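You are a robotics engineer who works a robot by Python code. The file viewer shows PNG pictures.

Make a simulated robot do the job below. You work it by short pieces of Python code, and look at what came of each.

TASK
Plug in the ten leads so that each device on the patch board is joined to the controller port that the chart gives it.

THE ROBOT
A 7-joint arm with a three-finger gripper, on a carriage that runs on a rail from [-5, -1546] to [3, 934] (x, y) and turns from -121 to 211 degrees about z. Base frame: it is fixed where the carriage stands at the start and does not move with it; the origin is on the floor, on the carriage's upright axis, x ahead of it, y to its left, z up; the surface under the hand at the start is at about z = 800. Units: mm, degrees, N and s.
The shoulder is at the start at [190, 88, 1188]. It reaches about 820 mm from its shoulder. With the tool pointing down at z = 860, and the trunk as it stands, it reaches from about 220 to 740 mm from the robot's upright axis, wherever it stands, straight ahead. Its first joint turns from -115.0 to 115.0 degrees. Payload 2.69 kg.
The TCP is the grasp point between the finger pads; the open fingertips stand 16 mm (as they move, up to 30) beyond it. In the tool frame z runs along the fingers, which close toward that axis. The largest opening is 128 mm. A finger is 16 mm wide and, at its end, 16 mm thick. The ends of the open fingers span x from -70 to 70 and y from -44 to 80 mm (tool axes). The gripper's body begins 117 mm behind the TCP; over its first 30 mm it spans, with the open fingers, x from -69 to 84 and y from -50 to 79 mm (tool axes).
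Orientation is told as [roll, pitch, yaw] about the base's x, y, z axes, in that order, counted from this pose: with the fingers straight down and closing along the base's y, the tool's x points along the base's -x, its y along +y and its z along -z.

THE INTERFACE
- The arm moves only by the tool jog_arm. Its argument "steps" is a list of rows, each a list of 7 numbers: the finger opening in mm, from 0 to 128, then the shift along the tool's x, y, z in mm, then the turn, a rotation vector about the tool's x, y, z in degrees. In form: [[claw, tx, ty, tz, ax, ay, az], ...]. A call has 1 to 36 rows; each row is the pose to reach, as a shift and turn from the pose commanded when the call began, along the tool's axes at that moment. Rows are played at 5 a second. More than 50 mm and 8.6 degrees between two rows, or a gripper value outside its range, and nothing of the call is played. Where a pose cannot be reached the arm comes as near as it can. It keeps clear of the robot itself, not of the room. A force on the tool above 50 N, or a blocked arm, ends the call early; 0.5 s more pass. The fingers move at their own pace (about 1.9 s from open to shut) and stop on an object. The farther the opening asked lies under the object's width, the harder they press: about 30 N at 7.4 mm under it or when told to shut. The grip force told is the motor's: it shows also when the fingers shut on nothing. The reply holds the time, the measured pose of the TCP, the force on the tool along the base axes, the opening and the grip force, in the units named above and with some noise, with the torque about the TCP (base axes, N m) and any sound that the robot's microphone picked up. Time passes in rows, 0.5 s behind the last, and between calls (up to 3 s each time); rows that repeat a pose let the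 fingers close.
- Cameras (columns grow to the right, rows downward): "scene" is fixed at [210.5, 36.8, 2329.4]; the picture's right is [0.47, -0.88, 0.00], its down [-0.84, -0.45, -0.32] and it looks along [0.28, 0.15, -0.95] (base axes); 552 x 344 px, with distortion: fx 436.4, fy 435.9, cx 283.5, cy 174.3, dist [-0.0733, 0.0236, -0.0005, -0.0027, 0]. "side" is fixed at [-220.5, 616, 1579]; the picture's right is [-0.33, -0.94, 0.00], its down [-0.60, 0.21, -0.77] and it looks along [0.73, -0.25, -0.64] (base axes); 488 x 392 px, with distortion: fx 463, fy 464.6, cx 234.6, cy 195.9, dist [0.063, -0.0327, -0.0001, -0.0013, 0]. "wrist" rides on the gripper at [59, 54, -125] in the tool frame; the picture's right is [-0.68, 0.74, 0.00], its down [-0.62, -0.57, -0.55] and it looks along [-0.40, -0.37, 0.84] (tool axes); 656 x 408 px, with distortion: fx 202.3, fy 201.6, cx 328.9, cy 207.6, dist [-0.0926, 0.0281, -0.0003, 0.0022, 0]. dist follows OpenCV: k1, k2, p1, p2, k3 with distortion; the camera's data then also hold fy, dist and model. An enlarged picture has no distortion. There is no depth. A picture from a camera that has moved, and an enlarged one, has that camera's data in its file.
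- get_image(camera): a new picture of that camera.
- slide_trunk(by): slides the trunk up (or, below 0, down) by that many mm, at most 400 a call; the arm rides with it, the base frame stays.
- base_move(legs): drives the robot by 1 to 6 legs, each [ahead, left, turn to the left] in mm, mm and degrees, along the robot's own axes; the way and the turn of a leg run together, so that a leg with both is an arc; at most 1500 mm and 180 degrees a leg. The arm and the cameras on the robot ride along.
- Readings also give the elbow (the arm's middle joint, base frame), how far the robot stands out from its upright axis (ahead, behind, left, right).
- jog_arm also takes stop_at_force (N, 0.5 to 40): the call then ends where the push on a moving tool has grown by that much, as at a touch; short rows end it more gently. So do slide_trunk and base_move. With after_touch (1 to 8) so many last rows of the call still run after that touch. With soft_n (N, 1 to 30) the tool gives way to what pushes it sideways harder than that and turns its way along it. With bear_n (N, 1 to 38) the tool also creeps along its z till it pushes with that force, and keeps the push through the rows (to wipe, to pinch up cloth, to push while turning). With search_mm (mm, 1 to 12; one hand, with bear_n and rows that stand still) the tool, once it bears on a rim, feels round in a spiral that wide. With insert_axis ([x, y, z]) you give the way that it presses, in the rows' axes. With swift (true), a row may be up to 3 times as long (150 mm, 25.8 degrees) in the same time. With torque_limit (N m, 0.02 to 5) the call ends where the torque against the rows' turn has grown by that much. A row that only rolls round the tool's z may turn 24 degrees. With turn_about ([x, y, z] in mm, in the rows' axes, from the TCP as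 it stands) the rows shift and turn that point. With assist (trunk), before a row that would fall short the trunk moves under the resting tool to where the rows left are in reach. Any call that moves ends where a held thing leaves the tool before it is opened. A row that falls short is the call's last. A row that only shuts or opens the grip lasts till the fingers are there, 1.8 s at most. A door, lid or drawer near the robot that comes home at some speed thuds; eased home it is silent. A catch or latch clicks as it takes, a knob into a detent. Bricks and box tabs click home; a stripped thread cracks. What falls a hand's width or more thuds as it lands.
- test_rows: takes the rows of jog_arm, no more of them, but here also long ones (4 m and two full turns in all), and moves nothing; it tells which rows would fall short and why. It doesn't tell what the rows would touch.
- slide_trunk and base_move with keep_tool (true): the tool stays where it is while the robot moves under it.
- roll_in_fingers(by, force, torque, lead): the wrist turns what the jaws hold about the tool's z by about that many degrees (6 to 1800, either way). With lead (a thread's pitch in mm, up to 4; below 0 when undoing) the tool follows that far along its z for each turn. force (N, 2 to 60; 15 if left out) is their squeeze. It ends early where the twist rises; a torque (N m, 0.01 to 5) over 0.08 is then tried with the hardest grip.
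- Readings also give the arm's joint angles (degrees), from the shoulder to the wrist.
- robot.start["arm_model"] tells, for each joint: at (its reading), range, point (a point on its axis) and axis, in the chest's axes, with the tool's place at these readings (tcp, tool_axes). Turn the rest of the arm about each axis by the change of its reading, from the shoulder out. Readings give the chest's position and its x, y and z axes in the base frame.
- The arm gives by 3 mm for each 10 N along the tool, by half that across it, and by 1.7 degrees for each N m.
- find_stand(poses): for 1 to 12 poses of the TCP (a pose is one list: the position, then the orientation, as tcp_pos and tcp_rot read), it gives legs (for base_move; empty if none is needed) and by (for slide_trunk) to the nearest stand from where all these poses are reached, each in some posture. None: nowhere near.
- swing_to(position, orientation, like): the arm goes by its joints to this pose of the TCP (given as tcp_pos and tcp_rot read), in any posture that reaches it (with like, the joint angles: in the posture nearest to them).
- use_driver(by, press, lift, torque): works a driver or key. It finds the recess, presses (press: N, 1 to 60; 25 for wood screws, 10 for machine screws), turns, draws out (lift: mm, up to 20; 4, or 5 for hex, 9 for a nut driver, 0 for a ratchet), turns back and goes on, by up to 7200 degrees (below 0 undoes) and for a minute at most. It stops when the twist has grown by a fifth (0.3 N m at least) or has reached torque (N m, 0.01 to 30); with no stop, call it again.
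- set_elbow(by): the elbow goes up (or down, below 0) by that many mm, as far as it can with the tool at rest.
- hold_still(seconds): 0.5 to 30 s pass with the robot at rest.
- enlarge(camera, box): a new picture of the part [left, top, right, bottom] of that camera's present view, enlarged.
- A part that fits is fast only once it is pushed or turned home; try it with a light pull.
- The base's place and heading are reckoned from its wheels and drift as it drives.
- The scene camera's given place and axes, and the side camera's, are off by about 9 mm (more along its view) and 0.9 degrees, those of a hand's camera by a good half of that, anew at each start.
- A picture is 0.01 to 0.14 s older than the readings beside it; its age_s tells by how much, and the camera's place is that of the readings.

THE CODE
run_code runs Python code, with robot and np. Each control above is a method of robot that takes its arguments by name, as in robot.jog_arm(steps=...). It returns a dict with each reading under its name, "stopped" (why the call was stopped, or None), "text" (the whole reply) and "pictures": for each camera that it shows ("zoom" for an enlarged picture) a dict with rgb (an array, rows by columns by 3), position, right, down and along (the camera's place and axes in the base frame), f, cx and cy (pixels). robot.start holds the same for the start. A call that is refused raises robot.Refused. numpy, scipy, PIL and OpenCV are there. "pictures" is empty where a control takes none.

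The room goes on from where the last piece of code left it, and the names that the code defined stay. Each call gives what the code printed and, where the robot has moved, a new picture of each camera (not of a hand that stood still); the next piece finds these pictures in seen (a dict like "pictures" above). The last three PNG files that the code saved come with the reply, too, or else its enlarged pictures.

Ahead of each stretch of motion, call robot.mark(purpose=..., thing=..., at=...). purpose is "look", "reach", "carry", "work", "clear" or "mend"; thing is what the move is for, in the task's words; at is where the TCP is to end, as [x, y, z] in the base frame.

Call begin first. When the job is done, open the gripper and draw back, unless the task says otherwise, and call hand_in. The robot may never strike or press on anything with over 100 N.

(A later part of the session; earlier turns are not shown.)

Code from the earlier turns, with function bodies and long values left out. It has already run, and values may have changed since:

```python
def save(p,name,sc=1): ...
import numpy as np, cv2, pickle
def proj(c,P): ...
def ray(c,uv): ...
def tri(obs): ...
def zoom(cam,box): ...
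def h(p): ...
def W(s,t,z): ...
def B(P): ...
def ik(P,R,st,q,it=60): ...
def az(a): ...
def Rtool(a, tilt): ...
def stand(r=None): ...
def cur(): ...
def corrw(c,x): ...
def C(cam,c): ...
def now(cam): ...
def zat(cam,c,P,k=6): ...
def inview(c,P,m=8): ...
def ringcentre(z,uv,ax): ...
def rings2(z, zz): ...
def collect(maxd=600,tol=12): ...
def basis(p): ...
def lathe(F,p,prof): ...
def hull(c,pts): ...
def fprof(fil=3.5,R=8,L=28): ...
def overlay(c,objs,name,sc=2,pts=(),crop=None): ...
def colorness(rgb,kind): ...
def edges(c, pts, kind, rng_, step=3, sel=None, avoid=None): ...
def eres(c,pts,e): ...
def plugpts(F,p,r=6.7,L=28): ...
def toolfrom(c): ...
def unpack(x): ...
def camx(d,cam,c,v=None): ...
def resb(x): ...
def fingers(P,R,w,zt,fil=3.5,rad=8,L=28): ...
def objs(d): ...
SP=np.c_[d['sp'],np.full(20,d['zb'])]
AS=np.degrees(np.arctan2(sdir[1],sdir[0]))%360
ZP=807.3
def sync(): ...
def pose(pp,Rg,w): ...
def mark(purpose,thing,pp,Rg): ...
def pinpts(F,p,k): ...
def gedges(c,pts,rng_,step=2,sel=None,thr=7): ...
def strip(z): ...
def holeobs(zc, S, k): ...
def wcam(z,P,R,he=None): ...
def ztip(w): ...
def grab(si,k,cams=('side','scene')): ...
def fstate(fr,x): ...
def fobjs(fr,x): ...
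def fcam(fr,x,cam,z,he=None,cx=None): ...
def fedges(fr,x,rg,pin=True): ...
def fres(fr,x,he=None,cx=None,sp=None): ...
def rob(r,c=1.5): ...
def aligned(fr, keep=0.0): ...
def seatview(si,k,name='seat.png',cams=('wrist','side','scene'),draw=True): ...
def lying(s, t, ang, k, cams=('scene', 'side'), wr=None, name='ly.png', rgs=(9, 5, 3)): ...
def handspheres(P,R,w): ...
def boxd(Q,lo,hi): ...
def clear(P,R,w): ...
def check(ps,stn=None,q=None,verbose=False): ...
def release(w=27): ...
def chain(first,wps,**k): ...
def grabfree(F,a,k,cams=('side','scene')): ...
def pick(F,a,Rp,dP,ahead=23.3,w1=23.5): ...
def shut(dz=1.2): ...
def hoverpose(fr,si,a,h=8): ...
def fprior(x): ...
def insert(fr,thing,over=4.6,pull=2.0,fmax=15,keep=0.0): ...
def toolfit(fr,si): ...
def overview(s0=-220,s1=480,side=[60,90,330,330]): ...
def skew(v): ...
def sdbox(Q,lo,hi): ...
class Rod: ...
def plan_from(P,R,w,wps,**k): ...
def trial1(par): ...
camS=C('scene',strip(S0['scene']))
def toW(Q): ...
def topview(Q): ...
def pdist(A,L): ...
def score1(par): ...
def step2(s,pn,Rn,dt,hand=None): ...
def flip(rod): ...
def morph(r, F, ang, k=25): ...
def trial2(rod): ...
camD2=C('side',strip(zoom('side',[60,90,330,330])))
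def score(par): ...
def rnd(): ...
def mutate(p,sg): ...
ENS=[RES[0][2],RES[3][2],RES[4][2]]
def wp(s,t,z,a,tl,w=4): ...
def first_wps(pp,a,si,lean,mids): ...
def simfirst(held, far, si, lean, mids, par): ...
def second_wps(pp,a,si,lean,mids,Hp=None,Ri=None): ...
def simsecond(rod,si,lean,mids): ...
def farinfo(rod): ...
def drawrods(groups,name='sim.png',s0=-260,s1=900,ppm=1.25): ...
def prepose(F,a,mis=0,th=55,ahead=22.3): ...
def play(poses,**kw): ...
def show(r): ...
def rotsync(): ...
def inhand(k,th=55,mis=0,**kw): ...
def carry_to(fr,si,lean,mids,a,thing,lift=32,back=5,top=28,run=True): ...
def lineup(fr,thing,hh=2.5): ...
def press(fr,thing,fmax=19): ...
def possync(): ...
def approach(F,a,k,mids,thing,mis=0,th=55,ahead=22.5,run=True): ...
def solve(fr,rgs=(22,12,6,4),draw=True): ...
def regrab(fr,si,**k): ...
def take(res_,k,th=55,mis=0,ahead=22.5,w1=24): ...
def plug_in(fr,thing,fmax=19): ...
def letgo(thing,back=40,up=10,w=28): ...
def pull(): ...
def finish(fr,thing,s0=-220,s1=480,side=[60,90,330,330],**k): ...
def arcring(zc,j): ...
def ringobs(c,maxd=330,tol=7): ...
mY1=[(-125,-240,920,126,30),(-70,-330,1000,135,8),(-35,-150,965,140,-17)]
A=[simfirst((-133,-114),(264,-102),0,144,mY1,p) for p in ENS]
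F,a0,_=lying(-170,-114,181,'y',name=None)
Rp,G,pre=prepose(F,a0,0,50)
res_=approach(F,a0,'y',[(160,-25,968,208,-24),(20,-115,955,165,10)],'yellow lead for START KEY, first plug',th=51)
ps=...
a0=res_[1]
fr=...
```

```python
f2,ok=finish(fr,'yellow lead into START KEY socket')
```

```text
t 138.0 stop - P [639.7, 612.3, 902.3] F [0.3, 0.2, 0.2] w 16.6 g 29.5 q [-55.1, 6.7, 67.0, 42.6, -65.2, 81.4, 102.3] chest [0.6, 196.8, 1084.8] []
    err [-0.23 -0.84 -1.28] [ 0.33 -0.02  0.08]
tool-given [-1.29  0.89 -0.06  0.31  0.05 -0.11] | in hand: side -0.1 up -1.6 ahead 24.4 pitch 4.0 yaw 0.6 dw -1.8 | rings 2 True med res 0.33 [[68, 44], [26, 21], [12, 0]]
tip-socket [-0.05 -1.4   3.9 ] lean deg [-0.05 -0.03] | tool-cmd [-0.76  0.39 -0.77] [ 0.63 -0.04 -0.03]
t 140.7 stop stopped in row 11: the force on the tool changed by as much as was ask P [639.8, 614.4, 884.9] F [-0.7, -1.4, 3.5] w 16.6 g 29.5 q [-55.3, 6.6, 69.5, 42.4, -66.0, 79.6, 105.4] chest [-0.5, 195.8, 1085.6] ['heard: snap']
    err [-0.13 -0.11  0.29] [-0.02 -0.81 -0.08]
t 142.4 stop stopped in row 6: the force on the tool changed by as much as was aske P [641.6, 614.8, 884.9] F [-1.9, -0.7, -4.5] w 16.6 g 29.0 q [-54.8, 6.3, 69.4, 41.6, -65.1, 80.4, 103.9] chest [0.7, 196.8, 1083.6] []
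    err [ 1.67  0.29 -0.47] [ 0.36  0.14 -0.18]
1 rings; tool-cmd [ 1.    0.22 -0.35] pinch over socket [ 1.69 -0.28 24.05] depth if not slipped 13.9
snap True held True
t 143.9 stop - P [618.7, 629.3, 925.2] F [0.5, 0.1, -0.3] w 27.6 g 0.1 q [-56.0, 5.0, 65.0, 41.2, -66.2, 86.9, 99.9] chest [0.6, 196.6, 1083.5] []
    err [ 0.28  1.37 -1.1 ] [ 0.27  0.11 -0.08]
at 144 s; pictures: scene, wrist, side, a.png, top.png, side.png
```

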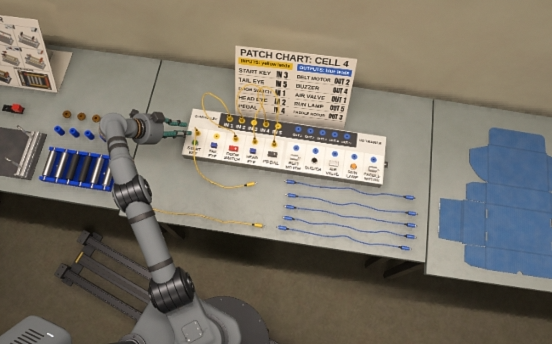

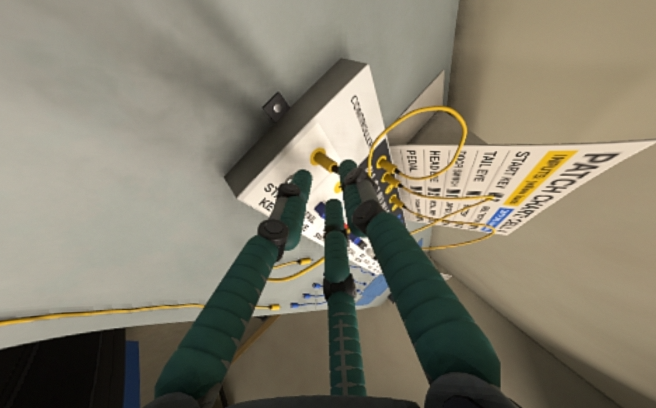

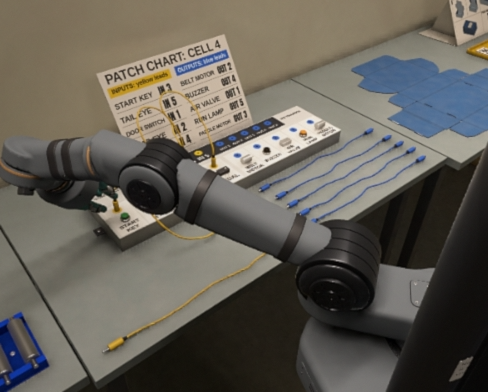

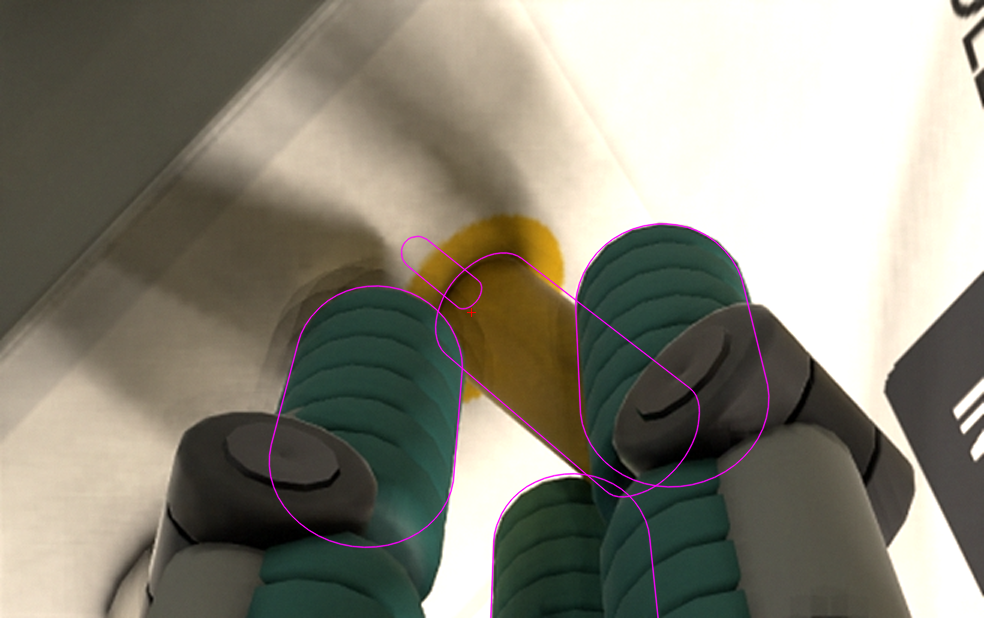

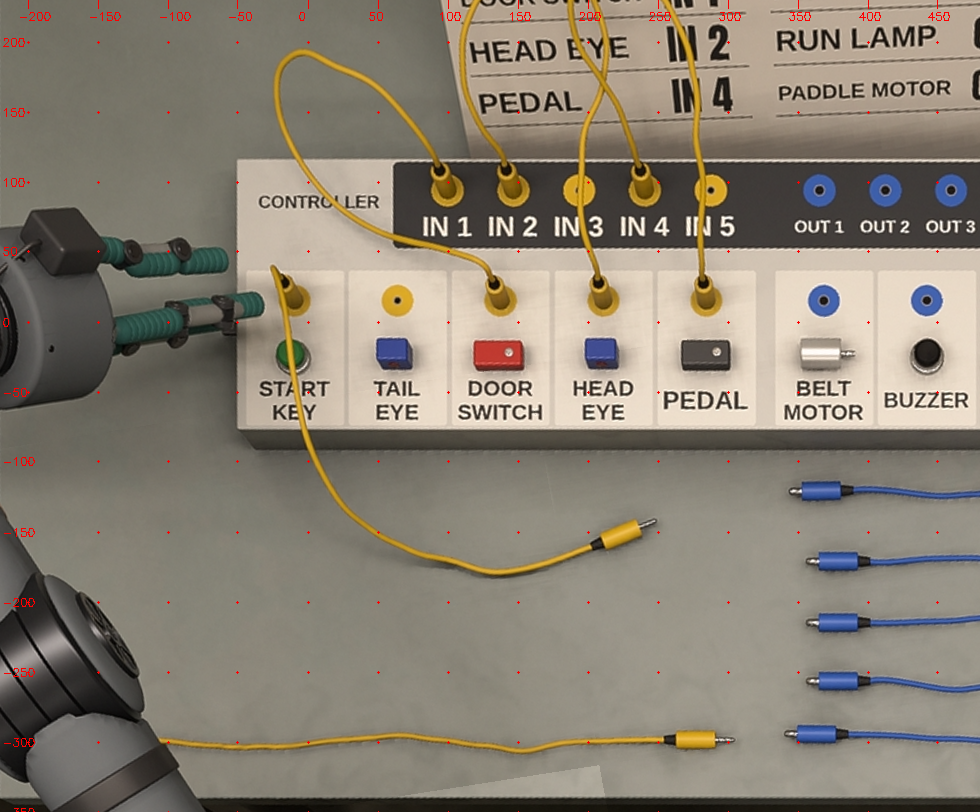

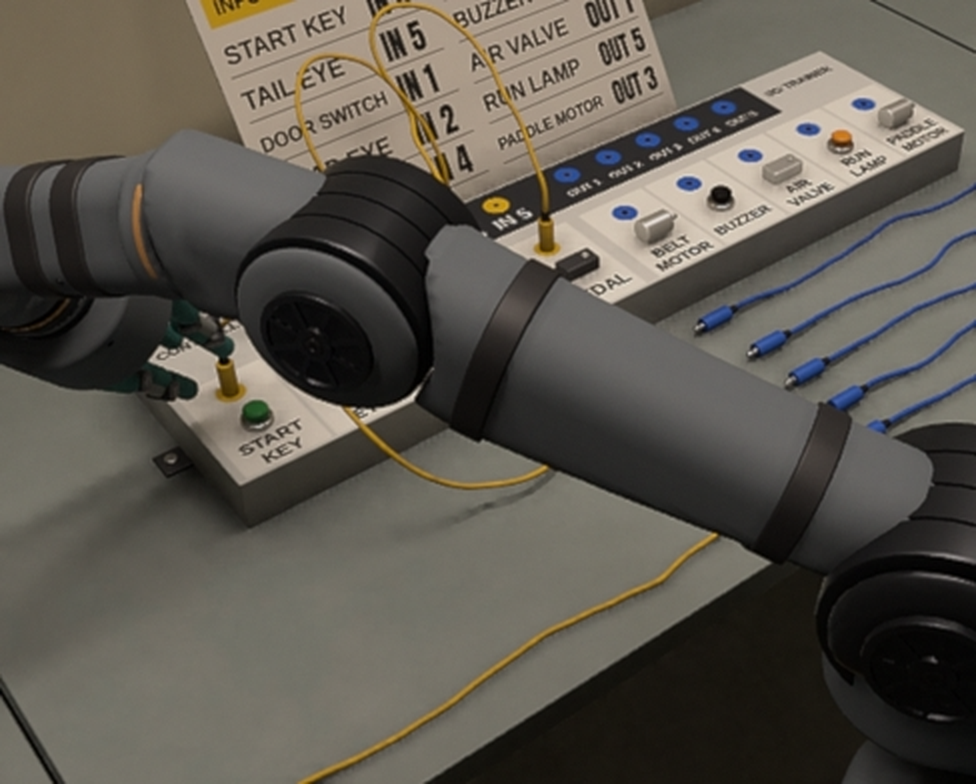

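```python
F,a0,_=lying(236,-146,20,'y',cams=('scene',),name=None)
res_=approach(F,a0,'y',[(-25,-70,968,180,-22),(110,-180,930,258,25)],'yellow lead for START KEY, second plug',th=55)
save(zoom('side',[110,70,270,200]),'side.png',2)
```

```text
plug front [ 236.01 -146.31  807.23] heading 22.4 az 311.6 pitch 0.5 [63]
29 rows; ik err 0.1 q end [-29. -23.  53. 112. -89.  69.  -6.] min [-56. -23.  33.  45. -89.  62. -41.] max [-29.   7.  63. 113. -32. 105. 100.] max step 10.0 {'table': (20, 28), 'board': (46, 0), 'dev': (35, 0), 'chart': (203, 28), 'plugs': (40, 0)}
   grasp ik 0.0 [-27. -23.  57. 111. -92.  68.  -3.] {'table': 2, 'board': 43, 'dev': 84, 'chart': 190, 'plugs': 127}
t 150.2 stop - P [563.0, 370.3, 849.7] F [-0.8, 0.4, 0.0] w 27.6 g 0.2 q [-27.1, -25.4, 53.5, 111.7, -88.7, 69.2, -5.9] chest [0.4, 196.6, 1083.5] []
    err [-0.67 -1.42 -0.77] [ 0.28 -0.07 -0.23]
plug [ 235.97 -146.13  806.94] moved [ 0.16  0.1  -0.29] az 311.1 pitch 0.0 tool-cmd [-1.    0.75 -0.81] [ 0.16  0.02 -0.32] [60, 8, 33] [126, 24, 39]
at 150 s; pictures: scene, wrist, side, free.png, side.png
```

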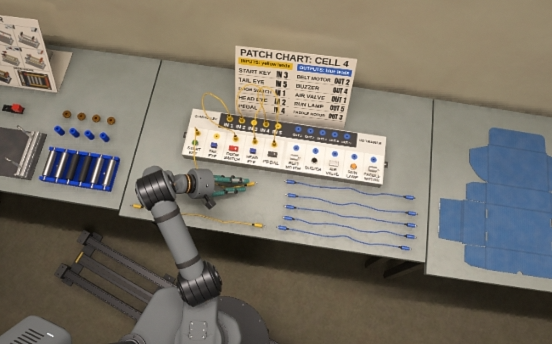

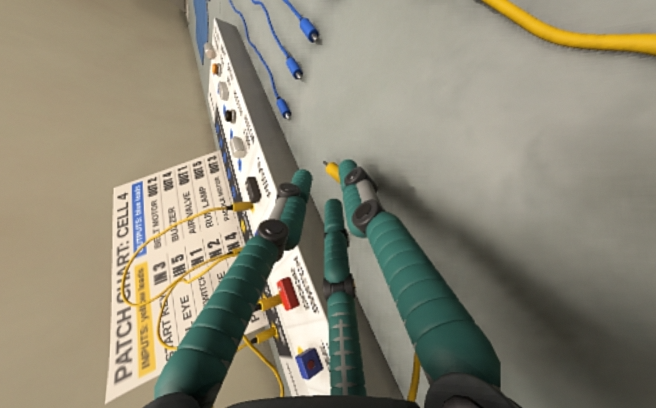

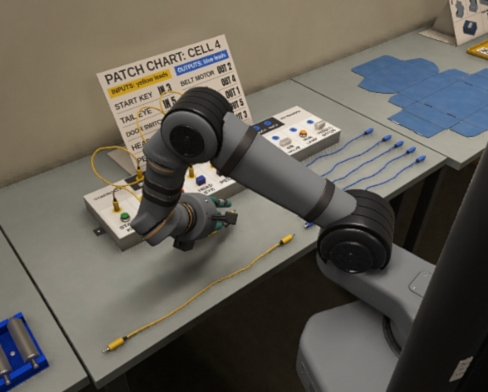

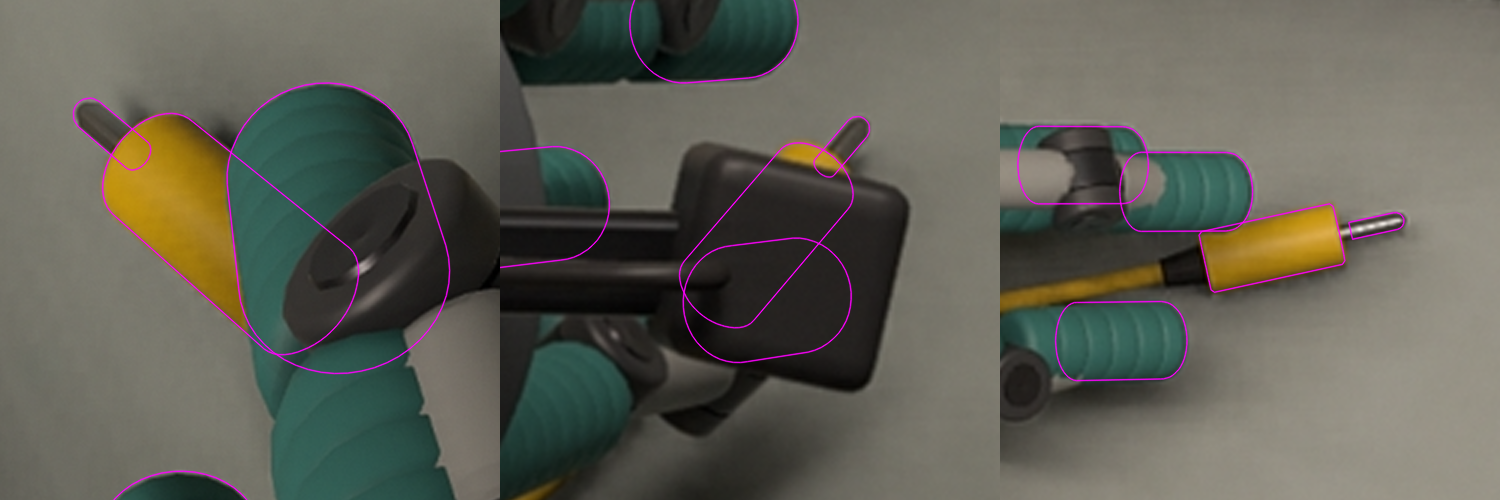

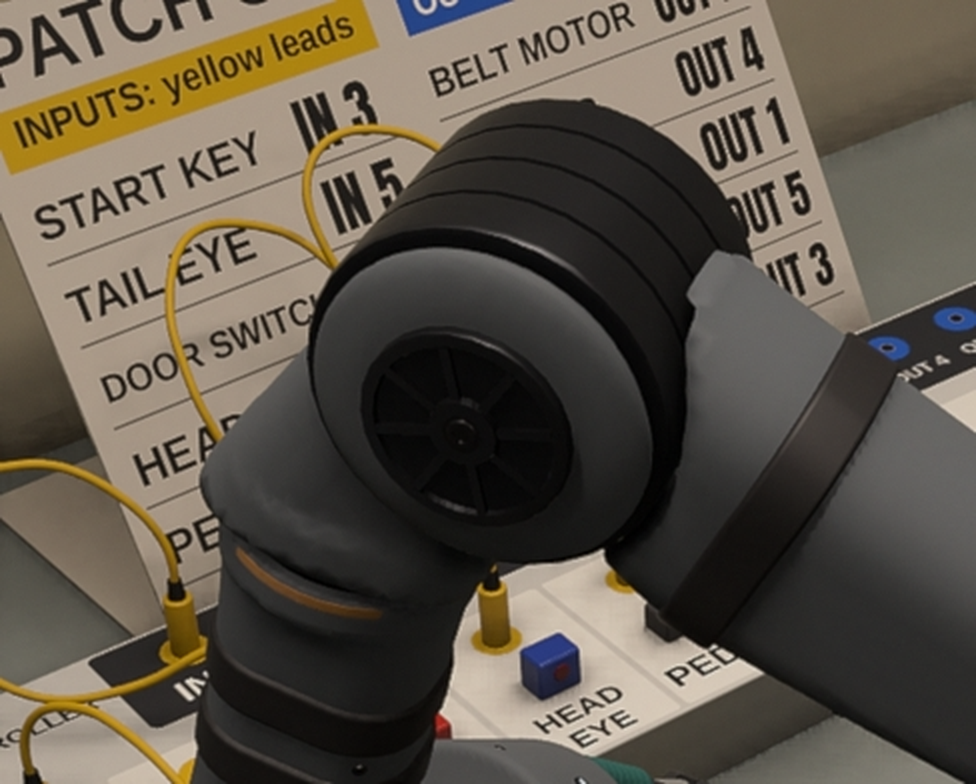

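```python
def curtain(toppts,cam,uvs):
    tp=np.array(toppts,float); u=np.linspace(0,len(tp)-1,200); T_=np.c_[np.interp(u,np.arange(len(tp)),tp[:,0]),np.interp(u,np.arange(len(tp)),tp[:,1])]
    Pw=toW(np.c_[T_,np.full(200,ZP)]); d1=Pw-camS['position']; d1/=np.linalg.norm(d1,axis=1)[:,None]; out=[]
    for uv in uvs:
        d2=ray(cam,uv)[0]; n=np.cross(d1,d2); dist=np.abs(n@(cam['position']-camS['position']))/np.linalg.norm(n,axis=1); i=dist.argmin()
        out.append(np.r_[B(tri([(cam,uv),(camS,proj(camS,Pw[i])[0])]))[0]-[0,0,845],dist[i]])
    return np.array(out)
print(curtain([(281,30),(280,80),(277,150),(275,190),(258,228)],camD2,h([(544,200),(540,175),(520,130),(495,80),(465,35)])))
print(curtain([(206,33),(197,70),(195,110),(205,150),(212,180),(208,225)],camD2,h([(465,225),(440,175),(420,130),(395,90)])))
```

```text
[[286.6    1.98  46.89   0.16]
 [287.61   7.46  67.36   0.13]
 [288.47  33.98  95.84   0.03]
 [288.64  66.2  126.41   0.25]
 [284.46  98.84 153.69   0.2 ]]
[[213.75   6.48  51.85   0.22]
 [211.14  32.87  85.44   0.17]
 [219.69  71.71 103.95   0.  ]
 [227.63 118.73 115.48   0.05]]
at 150 s; pictures: none, as the robot has not moved
```

```python
a0=res_[1]; fr=take(res_,'y',th=55,ahead=23)
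mids=[(185,-150,915,262,12),(172,-75,935,200,-30),(176,-20,925,186,-35),(187,42,912,185,-35)]
if fr: fr=carry_to(fr,12,185,mids,a0,'yellow lead to IN 3',top=10)
save(zoom('side',[60,70,300,260]),'side.png',2)
```

```text
t 152.7 stop stopped in row 9: the force on the tool changed by as much as was aske P [575.3, 357.8, 830.8] F [1.6, 0.0, 1.2] w 24.9 g 0.1 q [-25.2, -25.3, 56.9, 110.3, -91.3, 67.9, -3.4] chest [0.5, 196.5, 1083.5] []
touch at pinch z 809.8, plug axis 806.9
t 153.7 stop - P [574.9, 358.5, 830.1] F [-0.3, 0.2, -0.1] w 16.7 g 29.9 q [-25.3, -25.2, 57.3, 109.9, -91.2, 67.9, -3.5] chest [0.4, 196.5, 1083.5] []
    err [ 1.48 -2.78 -0.73] [ 0.18 -0.06 -0.23]
tool-given [ 0.41  2.63  0.2  -0.01  0.07 -0.1 ] | in hand: side -0.2 up -0.9 ahead 23.0 pitch -1.1 yaw -0.1 dw -1.9 | rings 0 False med res 0.21 [[73, 46], [17, 17], [19, 0]]
27 rows; ik err 0.0 q end [-42.  27.  51.  72. -21.  28.  44.] min [-52. -25.  18.  72. -90.  12. -45.] max [-19.  39.  55. 118.   2.  81.  50.] max step 16.0 {'table': (15, 0), 'board': (31, 26), 'dev': (46, 23), 'chart': (52, 26), 'plugs': (25, 26)}
   seated: {'table': 50, 'board': 6, 'dev': 49, 'chart': 38, 'plugs': 13}
t 159.5 stop - P [775.2, 434.7, 907.5] F [0.0, 0.5, 0.2] w 16.7 g 29.6 q [-42.3, 27.4, 50.6, 73.5, -20.9, 26.4, 45.2] chest [0.2, 196.7, 1083.5] []
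    err [-0.3  -3.07 -0.56] [ 0.37 -0.32 -0.37]
tool-given [-1.02  2.5  -0.49  0.04  0.02  0.17] | in hand: side -0.1 up -1.2 ahead 23.0 pitch -0.3 yaw 0.1 dw -2.3 | rings 9 True med res 0.29 [[39, 36], [13, 6], [3, 0]]
tip-socket [-1.74 -1.17  7.76] lean deg [-0.52  0.25] | tool-cmd [-1.75 -1.29 -0.84] [ 0.48 -0.28 -0.17]
at 160 s; pictures: scene, wrist, side, fit.png, side.png
```

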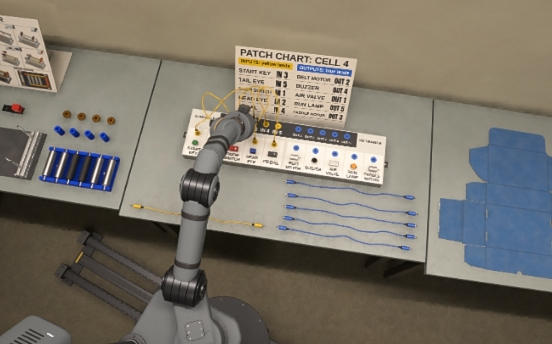

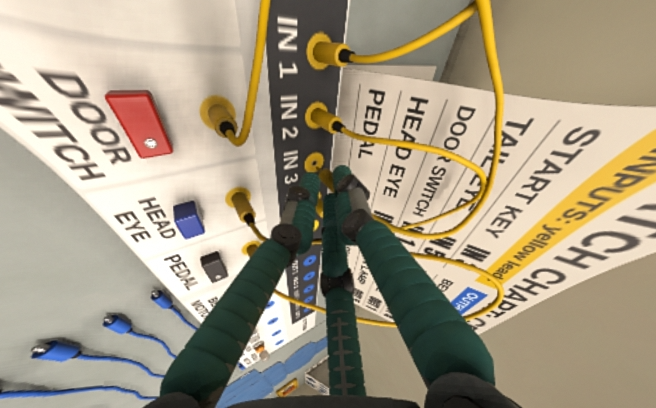

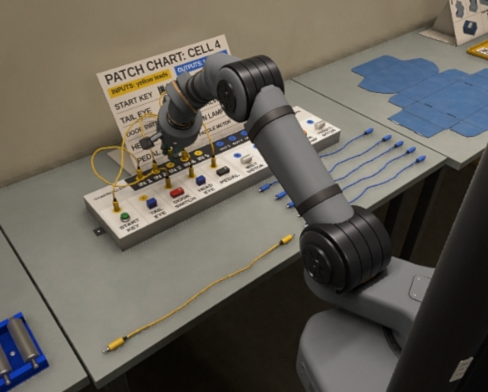

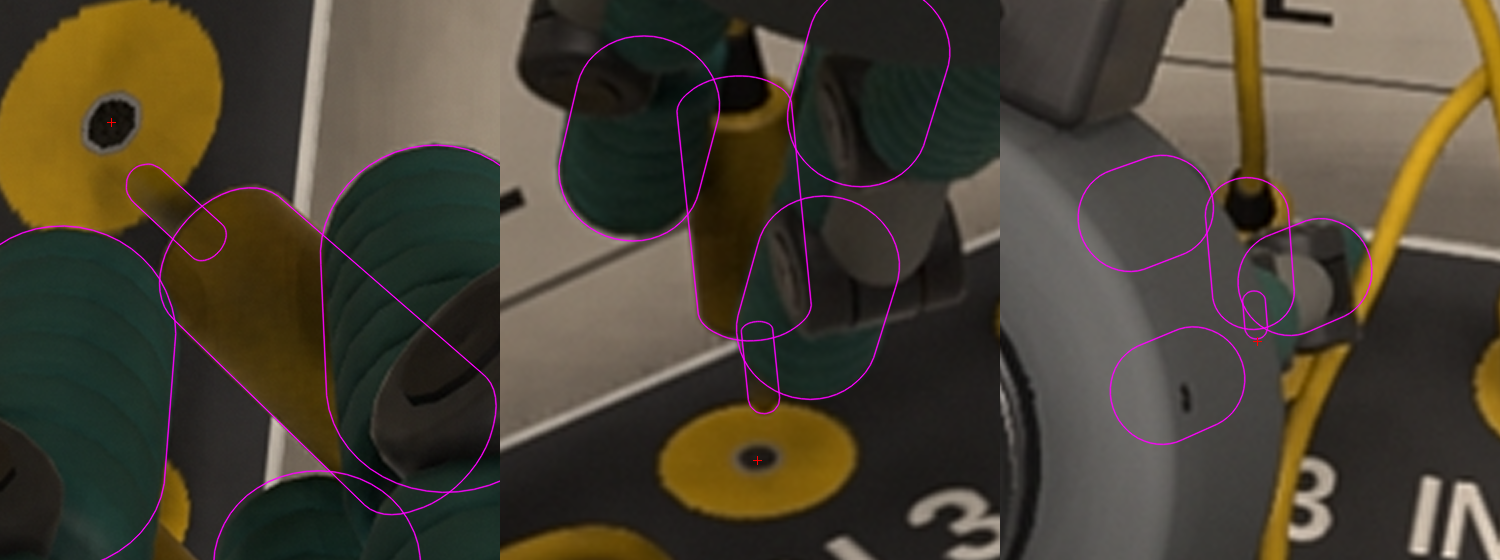

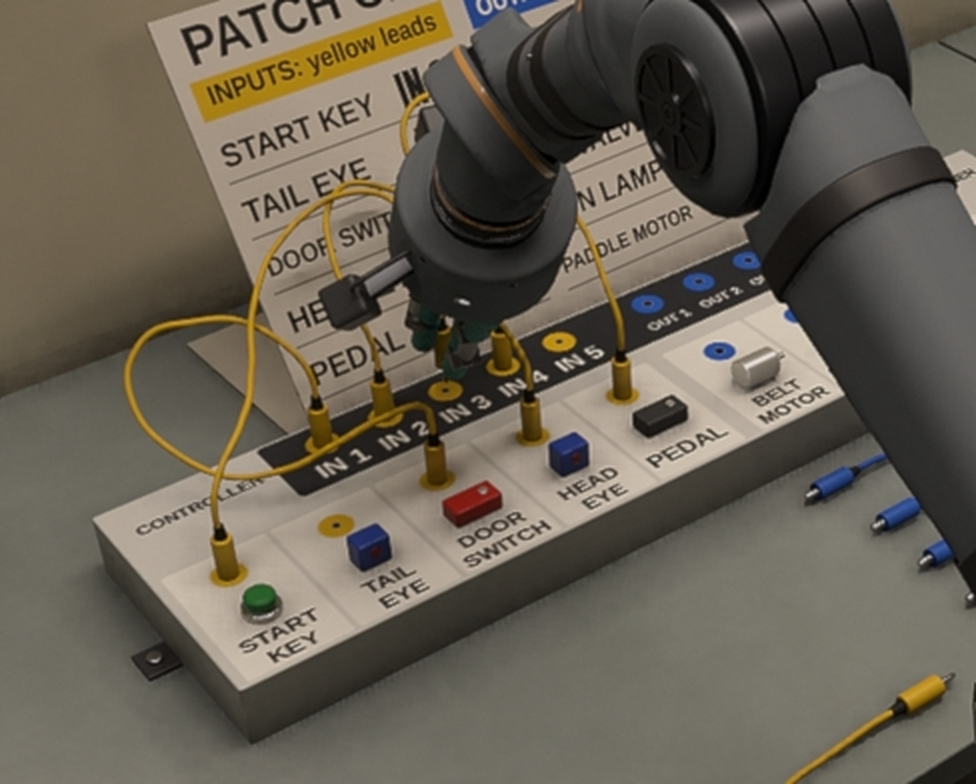

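```python
f2,ok=finish(fr,'yellow lead into IN 3')
G_=[]
for nm,lean,m in [('a',254,[(210,-230,880,285,35),(110,-80,920,268,-8)]),('b',254,[(220,-280,900,289,30),(120,-150,980,272,-5)]),('c',254,[(230,-230,880,320,35),(110,-90,940,310,-20)])]:
    A=[simfirst((253,-298),(-140,-298),1,lean,m,p) for p in ENS]; G_.append(A); print(nm,[farinfo(r) for r in A])
drawrods(G_,s0=-260,s1=450,ppm=1.2)
```

```text
t 160.4 stop - P [776.4, 435.7, 900.3] F [0.5, -1.2, 0.4] w 16.7 g 29.5 q [-43.2, 28.1, 51.6, 73.0, -22.5, 25.8, 46.8] chest [0.5, 196.5, 1083.5] []
    err [-0.35 -3.48 -2.29] [ 0.17  0.11 -0.36]
tool-given [-2.25  1.58 -0.6   0.1   0.02  0.14] | in hand: side 0.1 up -1.4 ahead 23.1 pitch -0.1 yaw -0.3 dw -2.3 | rings 6 False med res 0.37 [[20, 26], [11, 7], [7, 0]]
tip-socket [-0.92 -0.56  1.16] lean deg [-0.59  0.12] | tool-cmd [-2.47 -1.71 -2.  ] [ 0.3   0.06 -0.16]
t 163.4 stop stopped in row 12: the force on the tool changed by as much as was ask P [776.9, 436.7, 884.9] F [-2.6, -1.2, 3.4] w 16.4 g 29.5 q [-45.8, 31.2, 53.8, 73.7, -24.7, 21.0, 50.9] chest [-0.2, 197.1, 1083.2] ['heard: snap']
    err [-0.22 -3.15 -0.38] [ 0.33 -0.94 -0.26]
t 165.2 stop stopped in row 7: the force on the tool changed by as much as was aske P [776.4, 436.1, 885.7] F [0.8, 1.5, -3.4] w 16.4 g 29.9 q [-44.7, 29.9, 53.3, 73.8, -23.6, 22.3, 49.4] chest [2.0, 197.3, 1084.8] []
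    err [-0.72 -3.75 -0.2 ] [ 0.29  0.01 -0.26]
10 rings; tool-cmd [-2.22 -1.73 -0.27] pinch over socket [ 0.26  0.04 23.02] depth if not slipped 13.6
snap True held True
t 166.7 stop - P [754.2, 435.0, 927.5] F [0.2, -0.6, -0.2] w 27.8 g 0.0 q [-46.1, 31.3, 44.8, 80.5, -22.6, 24.2, 47.4] chest [1.5, 197.0, 1084.8] []
    err [-0.07 -3.18 -1.19] [ 0.34  0.1  -0.16]
a ['front (-159,-283,807) heading -119 wrist x 608 y 615', 'front (-164,-294,809) heading -118 wrist x 597 y 618', 'front (-161,-293,809) heading -117 wrist x 599 y 622']
b ['front (-154,-281,807) heading -115 wrist x 614 y 627', 'front (-160,-292,809) heading -115 wrist x 601 y 627', 'front (-155,-289,809) heading -112 wrist x 607 y 638']
c ['front (-155,-286,807) heading -118 wrist x 607 y 611', 'front (-158,-299,809) heading -118 wrist x 595 y 613', 'front (-152,-300,809) heading -116 wrist x 596 y 617']
at 167 s; pictures: scene, wrist, side, top.png, side.png, sim.png
```

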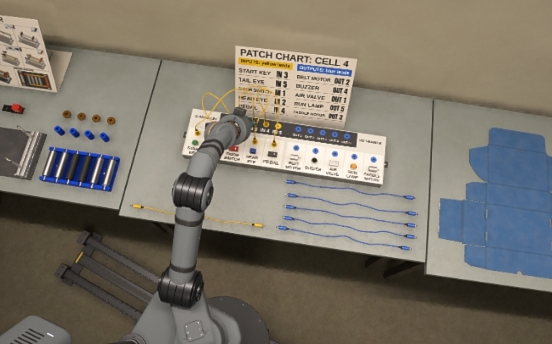

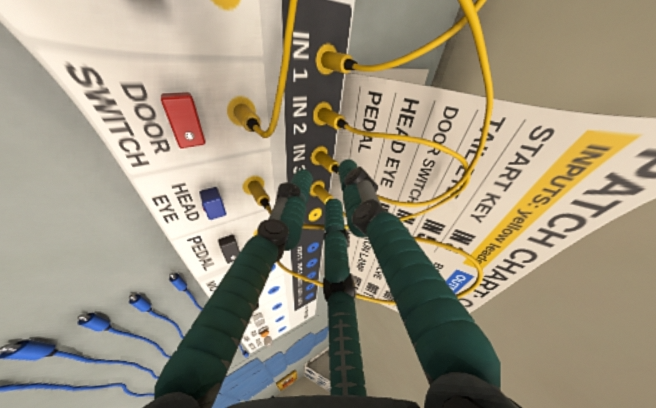

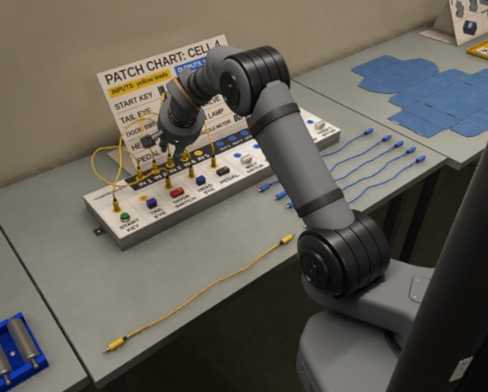

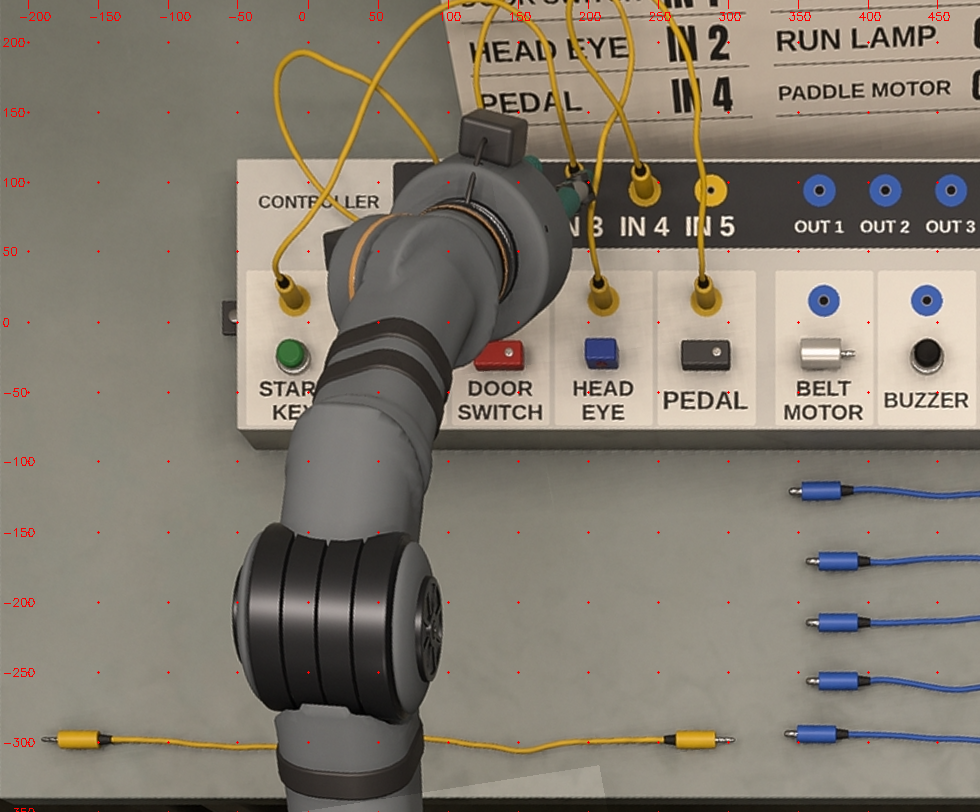

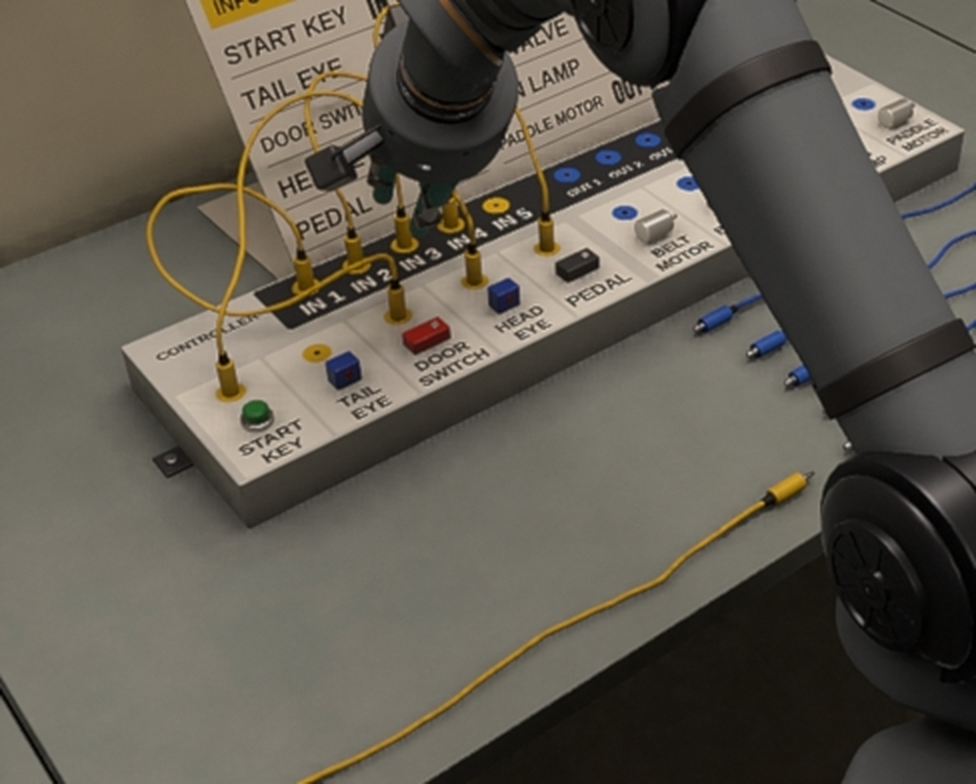

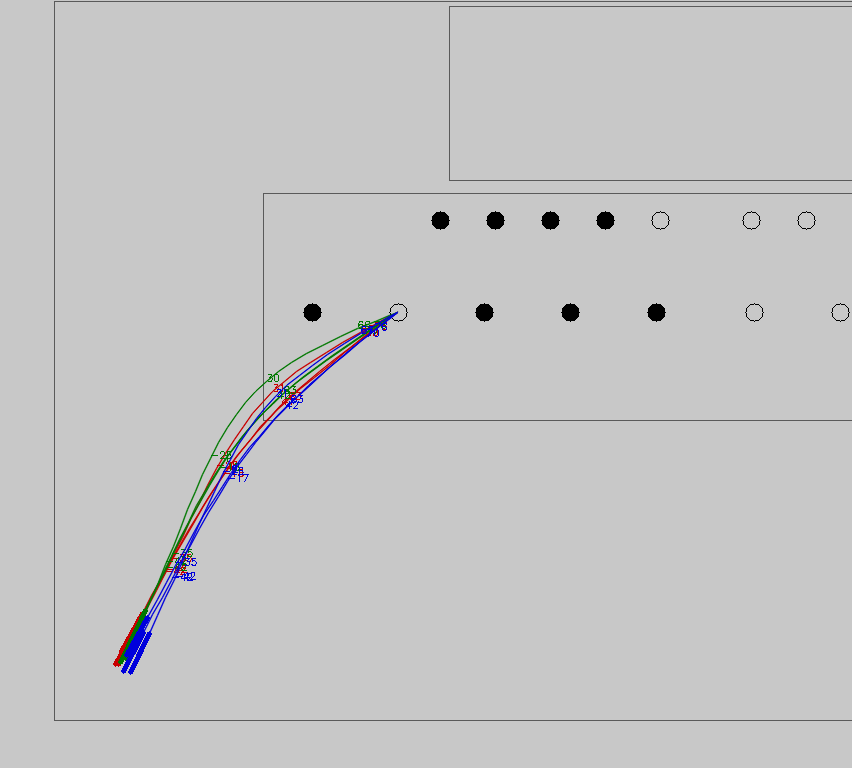

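```python
for th in(52,47):
    a=AS-118; G=W(-160,-288,808)-23*az(a); print(th,ik(*pose(G,Rtool(a,th),0)[:2],stand(),[-40,10,75,50,0,110,40],300),clear(*pose(G,Rtool(a,th),23)))
F,a0,_=lying(291,-298,0,'y',name=None)
res_=approach(F,a0,'y',[(172,-25,955,187,-33),(195,-170,935,240,10)],'yellow lead for TAIL EYE, first plug',th=55)
```

```text
52 (array([-40.41,   2.75,  90.89,  17.72, -15.87, 138.74,  23.5 ]), np.float64(1.7407522279065706)) {'table': 0.8962912462181976, 'board': 36.54490795283159, 'dev': 55.515550267630715, 'chart': 939.0, 'plugs': 77.32627202578746}
47 (array([-40.39,   1.21,  78.7 ,  40.56,  -6.22, 117.24,  31.34]), np.float64(0.005160061958508961)) {'table': 1.312961247883777, 'board': 52.970481067784576, 'dev': 69.33051193925029, 'chart': 939.0, 'plugs': 102.62153466905154}
plug front [ 290.59 -297.97  806.76] heading 0.1 az 289.3 pitch -0.2 [65, 55]
23 rows; ik err 0.0 q end [-40.  -4.  50. 129. -81.  65.  11.] min [-49.  -4.  23.  83. -81.  23. -33.] max [-27.  35.  50. 130. -13.  85.  47.] max step 10.0 {'table': (20, 22), 'board': (50, 0), 'dev': (52, 0), 'chart': (86, 0), 'plugs': (30, 0)}
   grasp ik 0.0 [-38.  -5.  54. 129. -85.  63.  16.] {'table': 2, 'board': 165, 'dev': 200, 'chart': 307, 'plugs': 241}
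t 171.8 stop - P [454.9, 279.9, 851.2] F [-0.5, -0.1, -0.2] w 27.8 g 0.0 q [-39.2, -6.4, 49.8, 129.1, -80.7, 65.3, 11.0] chest [0.9, 196.4, 1086.5] []
    err [-1.72 -1.11  0.73] [-0.24 -0.01 -0.04]
plug [ 290.56 -298.    806.87] moved [-0.04  0.02  0.1 ] az 288.6 pitch 0.3 tool-cmd [-0.89  0.73  0.53] [-0.2  -0.02 -0.19] [58, 31, 34] [133, 63, 48]
at 172 s; pictures: scene, wrist, side, free.png
```

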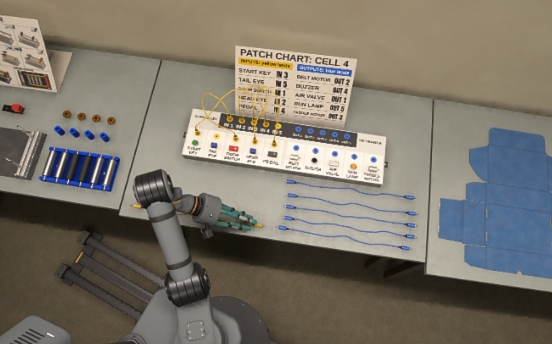

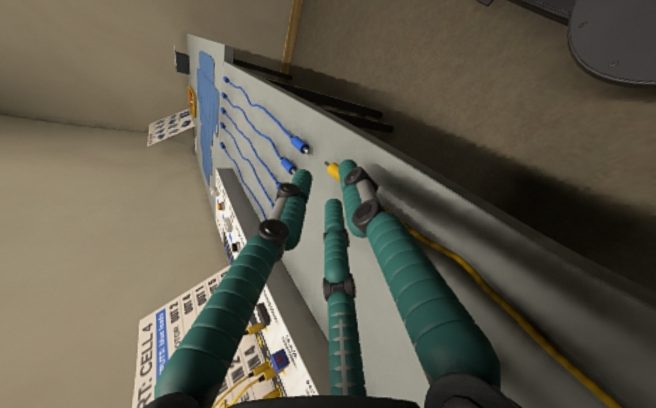

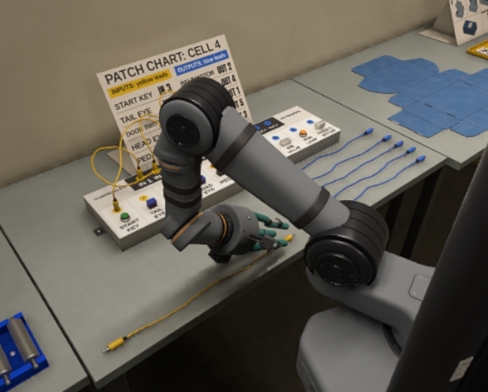

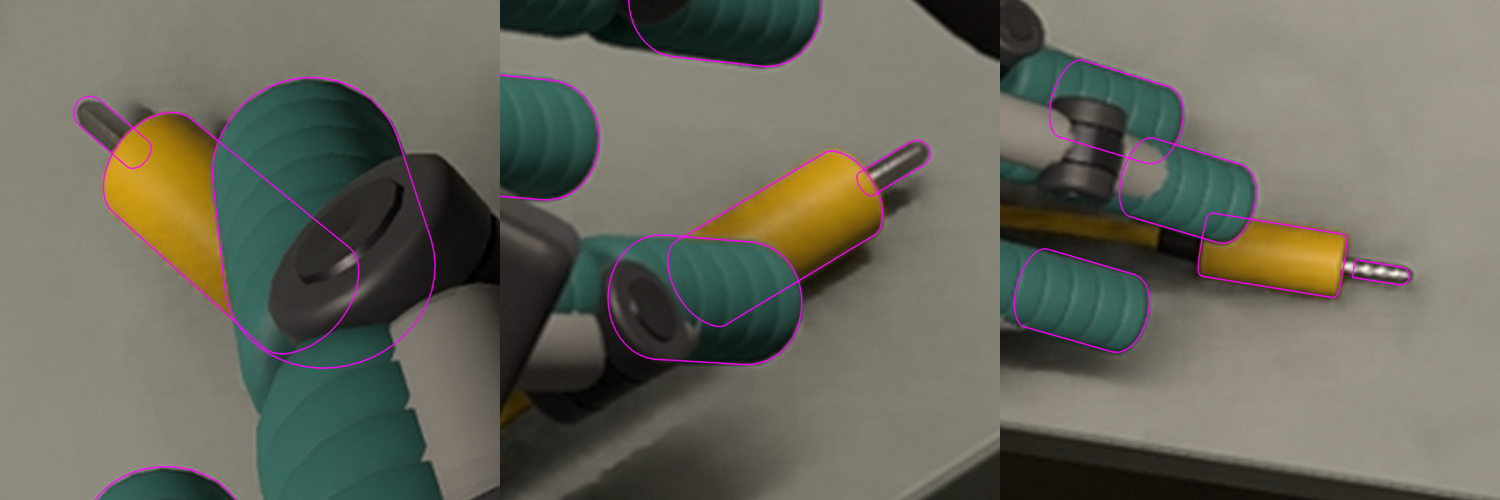

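```python
a0=res_[1]; fr=take(res_,'y',th=55,ahead=23)
if fr: fr=carry_to(fr,1,252,[(215,-225,880,285,33),(112,-78,922,264,-14)],a0,'yellow lead to TAIL EYE socket',top=24)
```

```text
t 174.2 stop stopped in row 9: the force on the tool changed by as much as was aske P [463.2, 265.6, 832.2] F [-0.1, 0.2, 1.0] w 24.7 g 0.3 q [-36.9, -6.9, 53.7, 128.7, -84.4, 63.4, 15.6] chest [1.0, 196.6, 1086.4] []
touch at pinch z 809.8, plug axis 806.9
t 175.4 stop - P [462.0, 265.8, 830.6] F [0.4, -0.2, 0.0] w 16.8 g 29.5 q [-36.8, -6.9, 53.9, 128.9, -84.5, 63.2, 16.0] chest [1.0, 196.6, 1086.4] []
    err [ 0.48 -1.86 -0.22] [-0.03 -0.04  0.08]
tool-given [ 1.07  2.34 -0.32 -0.09  0.18 -0.01] | in hand: side -0.3 up -1.0 ahead 23.1 pitch -1.5 yaw 0.3 dw -1.4 | rings 0 False med res 0.22 [[75, 42], [27, 25], [20, 0]]
17 rows; ik err 0.1 q end [-22.   8.  47.  82.  32.  49. -72.] min [-37.  -7.  31.  74. -83.  49. -72.] max [-22.   8.  51. 132.  32.  70.  14.] max step 15.0 {'table': (15, 0), 'board': (31, 16), 'dev': (16, 16), 'chart': (111, 16), 'plugs': (35, 16)}
   seated: {'table': 50, 'board': 6, 'dev': 4, 'chart': 96, 'plugs': 28}
t 179.3 stop - P [676.9, 511.3, 907.6] F [0.2, -0.3, 0.4] w 16.8 g 29.8 q [-19.9, 4.7, 46.2, 82.0, 31.8, 48.1, -70.6] chest [0.9, 196.6, 1086.4] []
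    err [-0.44 -1.2  -0.68] [-0.21  0.15 -0.11]
tool-given [-0.67  0.47  0.24 -0.13  0.25  0.03] | in hand: side -0.2 up -1.2 ahead 23.4 pitch -0.9 yaw 0.4 dw -1.4 | rings 7 True med res 0.26 [[74, 43], [23, 21], [3, 0]]
tip-socket [-1.49 -0.62  7.68] lean deg [-0.4  -0.85] | tool-cmd [-1.29 -0.17 -0.39] [-0.28  0.38 -0.06]
at 179 s; pictures: scene, wrist, side, fit.png
```

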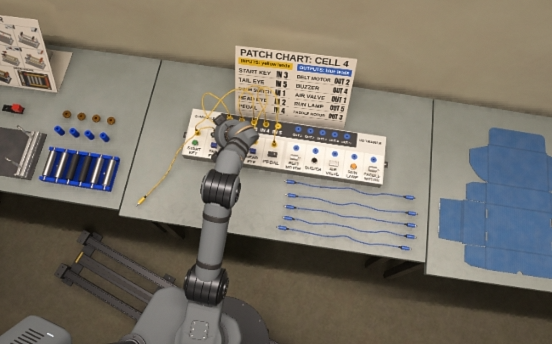

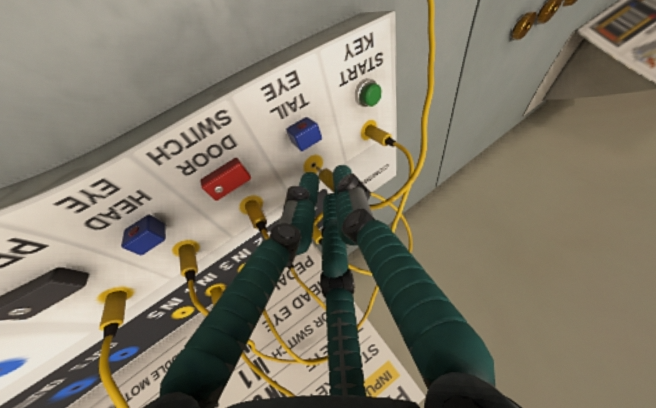

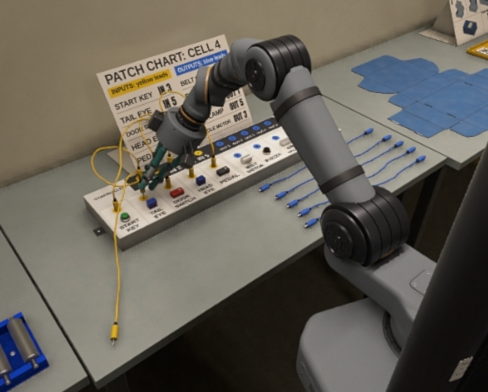

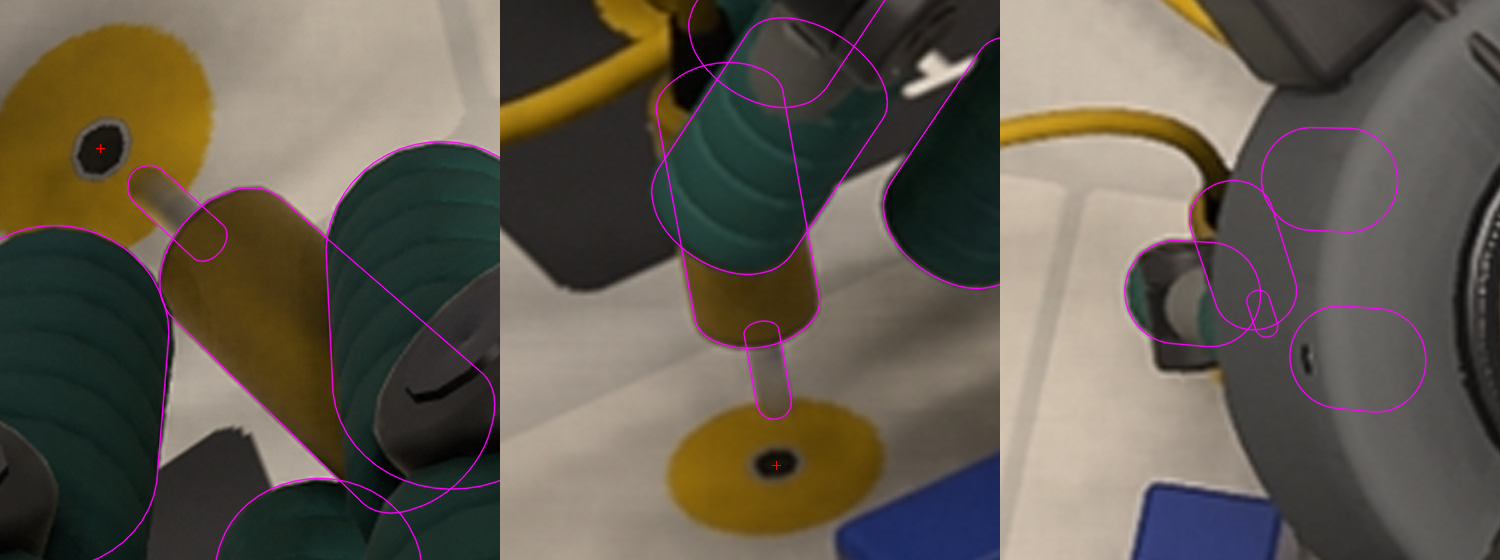

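```python
f2,ok=finish(fr,'yellow lead into TAIL EYE socket',side=[50,90,350,370])
```

```text
t 180.0 stop - P [678.0, 511.0, 903.0] F [-0.6, -0.7, -0.3] w 16.8 g 30.0 q [-19.5, 4.7, 46.7, 83.1, 35.2, 46.7, -73.7] chest [1.0, 196.6, 1086.4] []
    err [-0.44 -1.31  0.27] [-0.12 -0.12 -0.12]
tool-given [-0.09  0.71 -0.11 -0.15  0.28  0.03] | in hand: side -0.2 up -1.4 ahead 23.4 pitch -0.5 yaw 0.3 dw -1.3 | rings 7 True med res 0.24 [[56, 40], [23, 15], [5, 0]]
tip-socket [ 0.75 -0.69  3.09] lean deg [-0.05 -0.32] | tool-cmd [-0.64 -0.82  0.16] [-0.22  0.21 -0.06]
t 182.7 stop stopped in row 11: the force on the tool changed by as much as was ask P [677.9, 511.5, 884.2] F [-2.1, -1.2, 5.0] w 16.8 g 30.1 q [-19.1, 4.6, 48.8, 84.7, 41.0, 44.4, -79.1] chest [1.1, 196.4, 1085.0] ['heard: snap']
    err [ 0.26 -1.18 -0.62] [ 0.78 -0.4  -0.07]
t 184.7 stop stopped in row 7: the force on the tool changed by as much as was aske P [677.6, 511.2, 884.7] F [1.9, 1.4, -2.2] w 16.8 g 29.9 q [-19.3, 4.6, 48.3, 84.9, 39.6, 44.2, -77.6] chest [1.4, 196.0, 1085.1] []
    err [-0.04 -1.48 -0.07] [-0.05 -0.15 -0.07]
5 rings; tool-cmd [-1.31 -1.44  1.04] pinch over socket [-0.56 -0.58 23.14] depth if not slipped 13.8
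snap True held True
t 186.2 stop - P [670.4, 490.2, 929.2] F [-0.4, 0.4, 0.4] w 27.8 g 0.0 q [-17.7, 4.8, 41.6, 86.5, 33.2, 49.4, -74.2] chest [0.9, 195.9, 1085.0] []
    err [-0.3  -0.73  1.59] [-0.25 -0.18 -0.17]
at 186 s; pictures: scene, wrist, side, a.png, top.png, side.png
```

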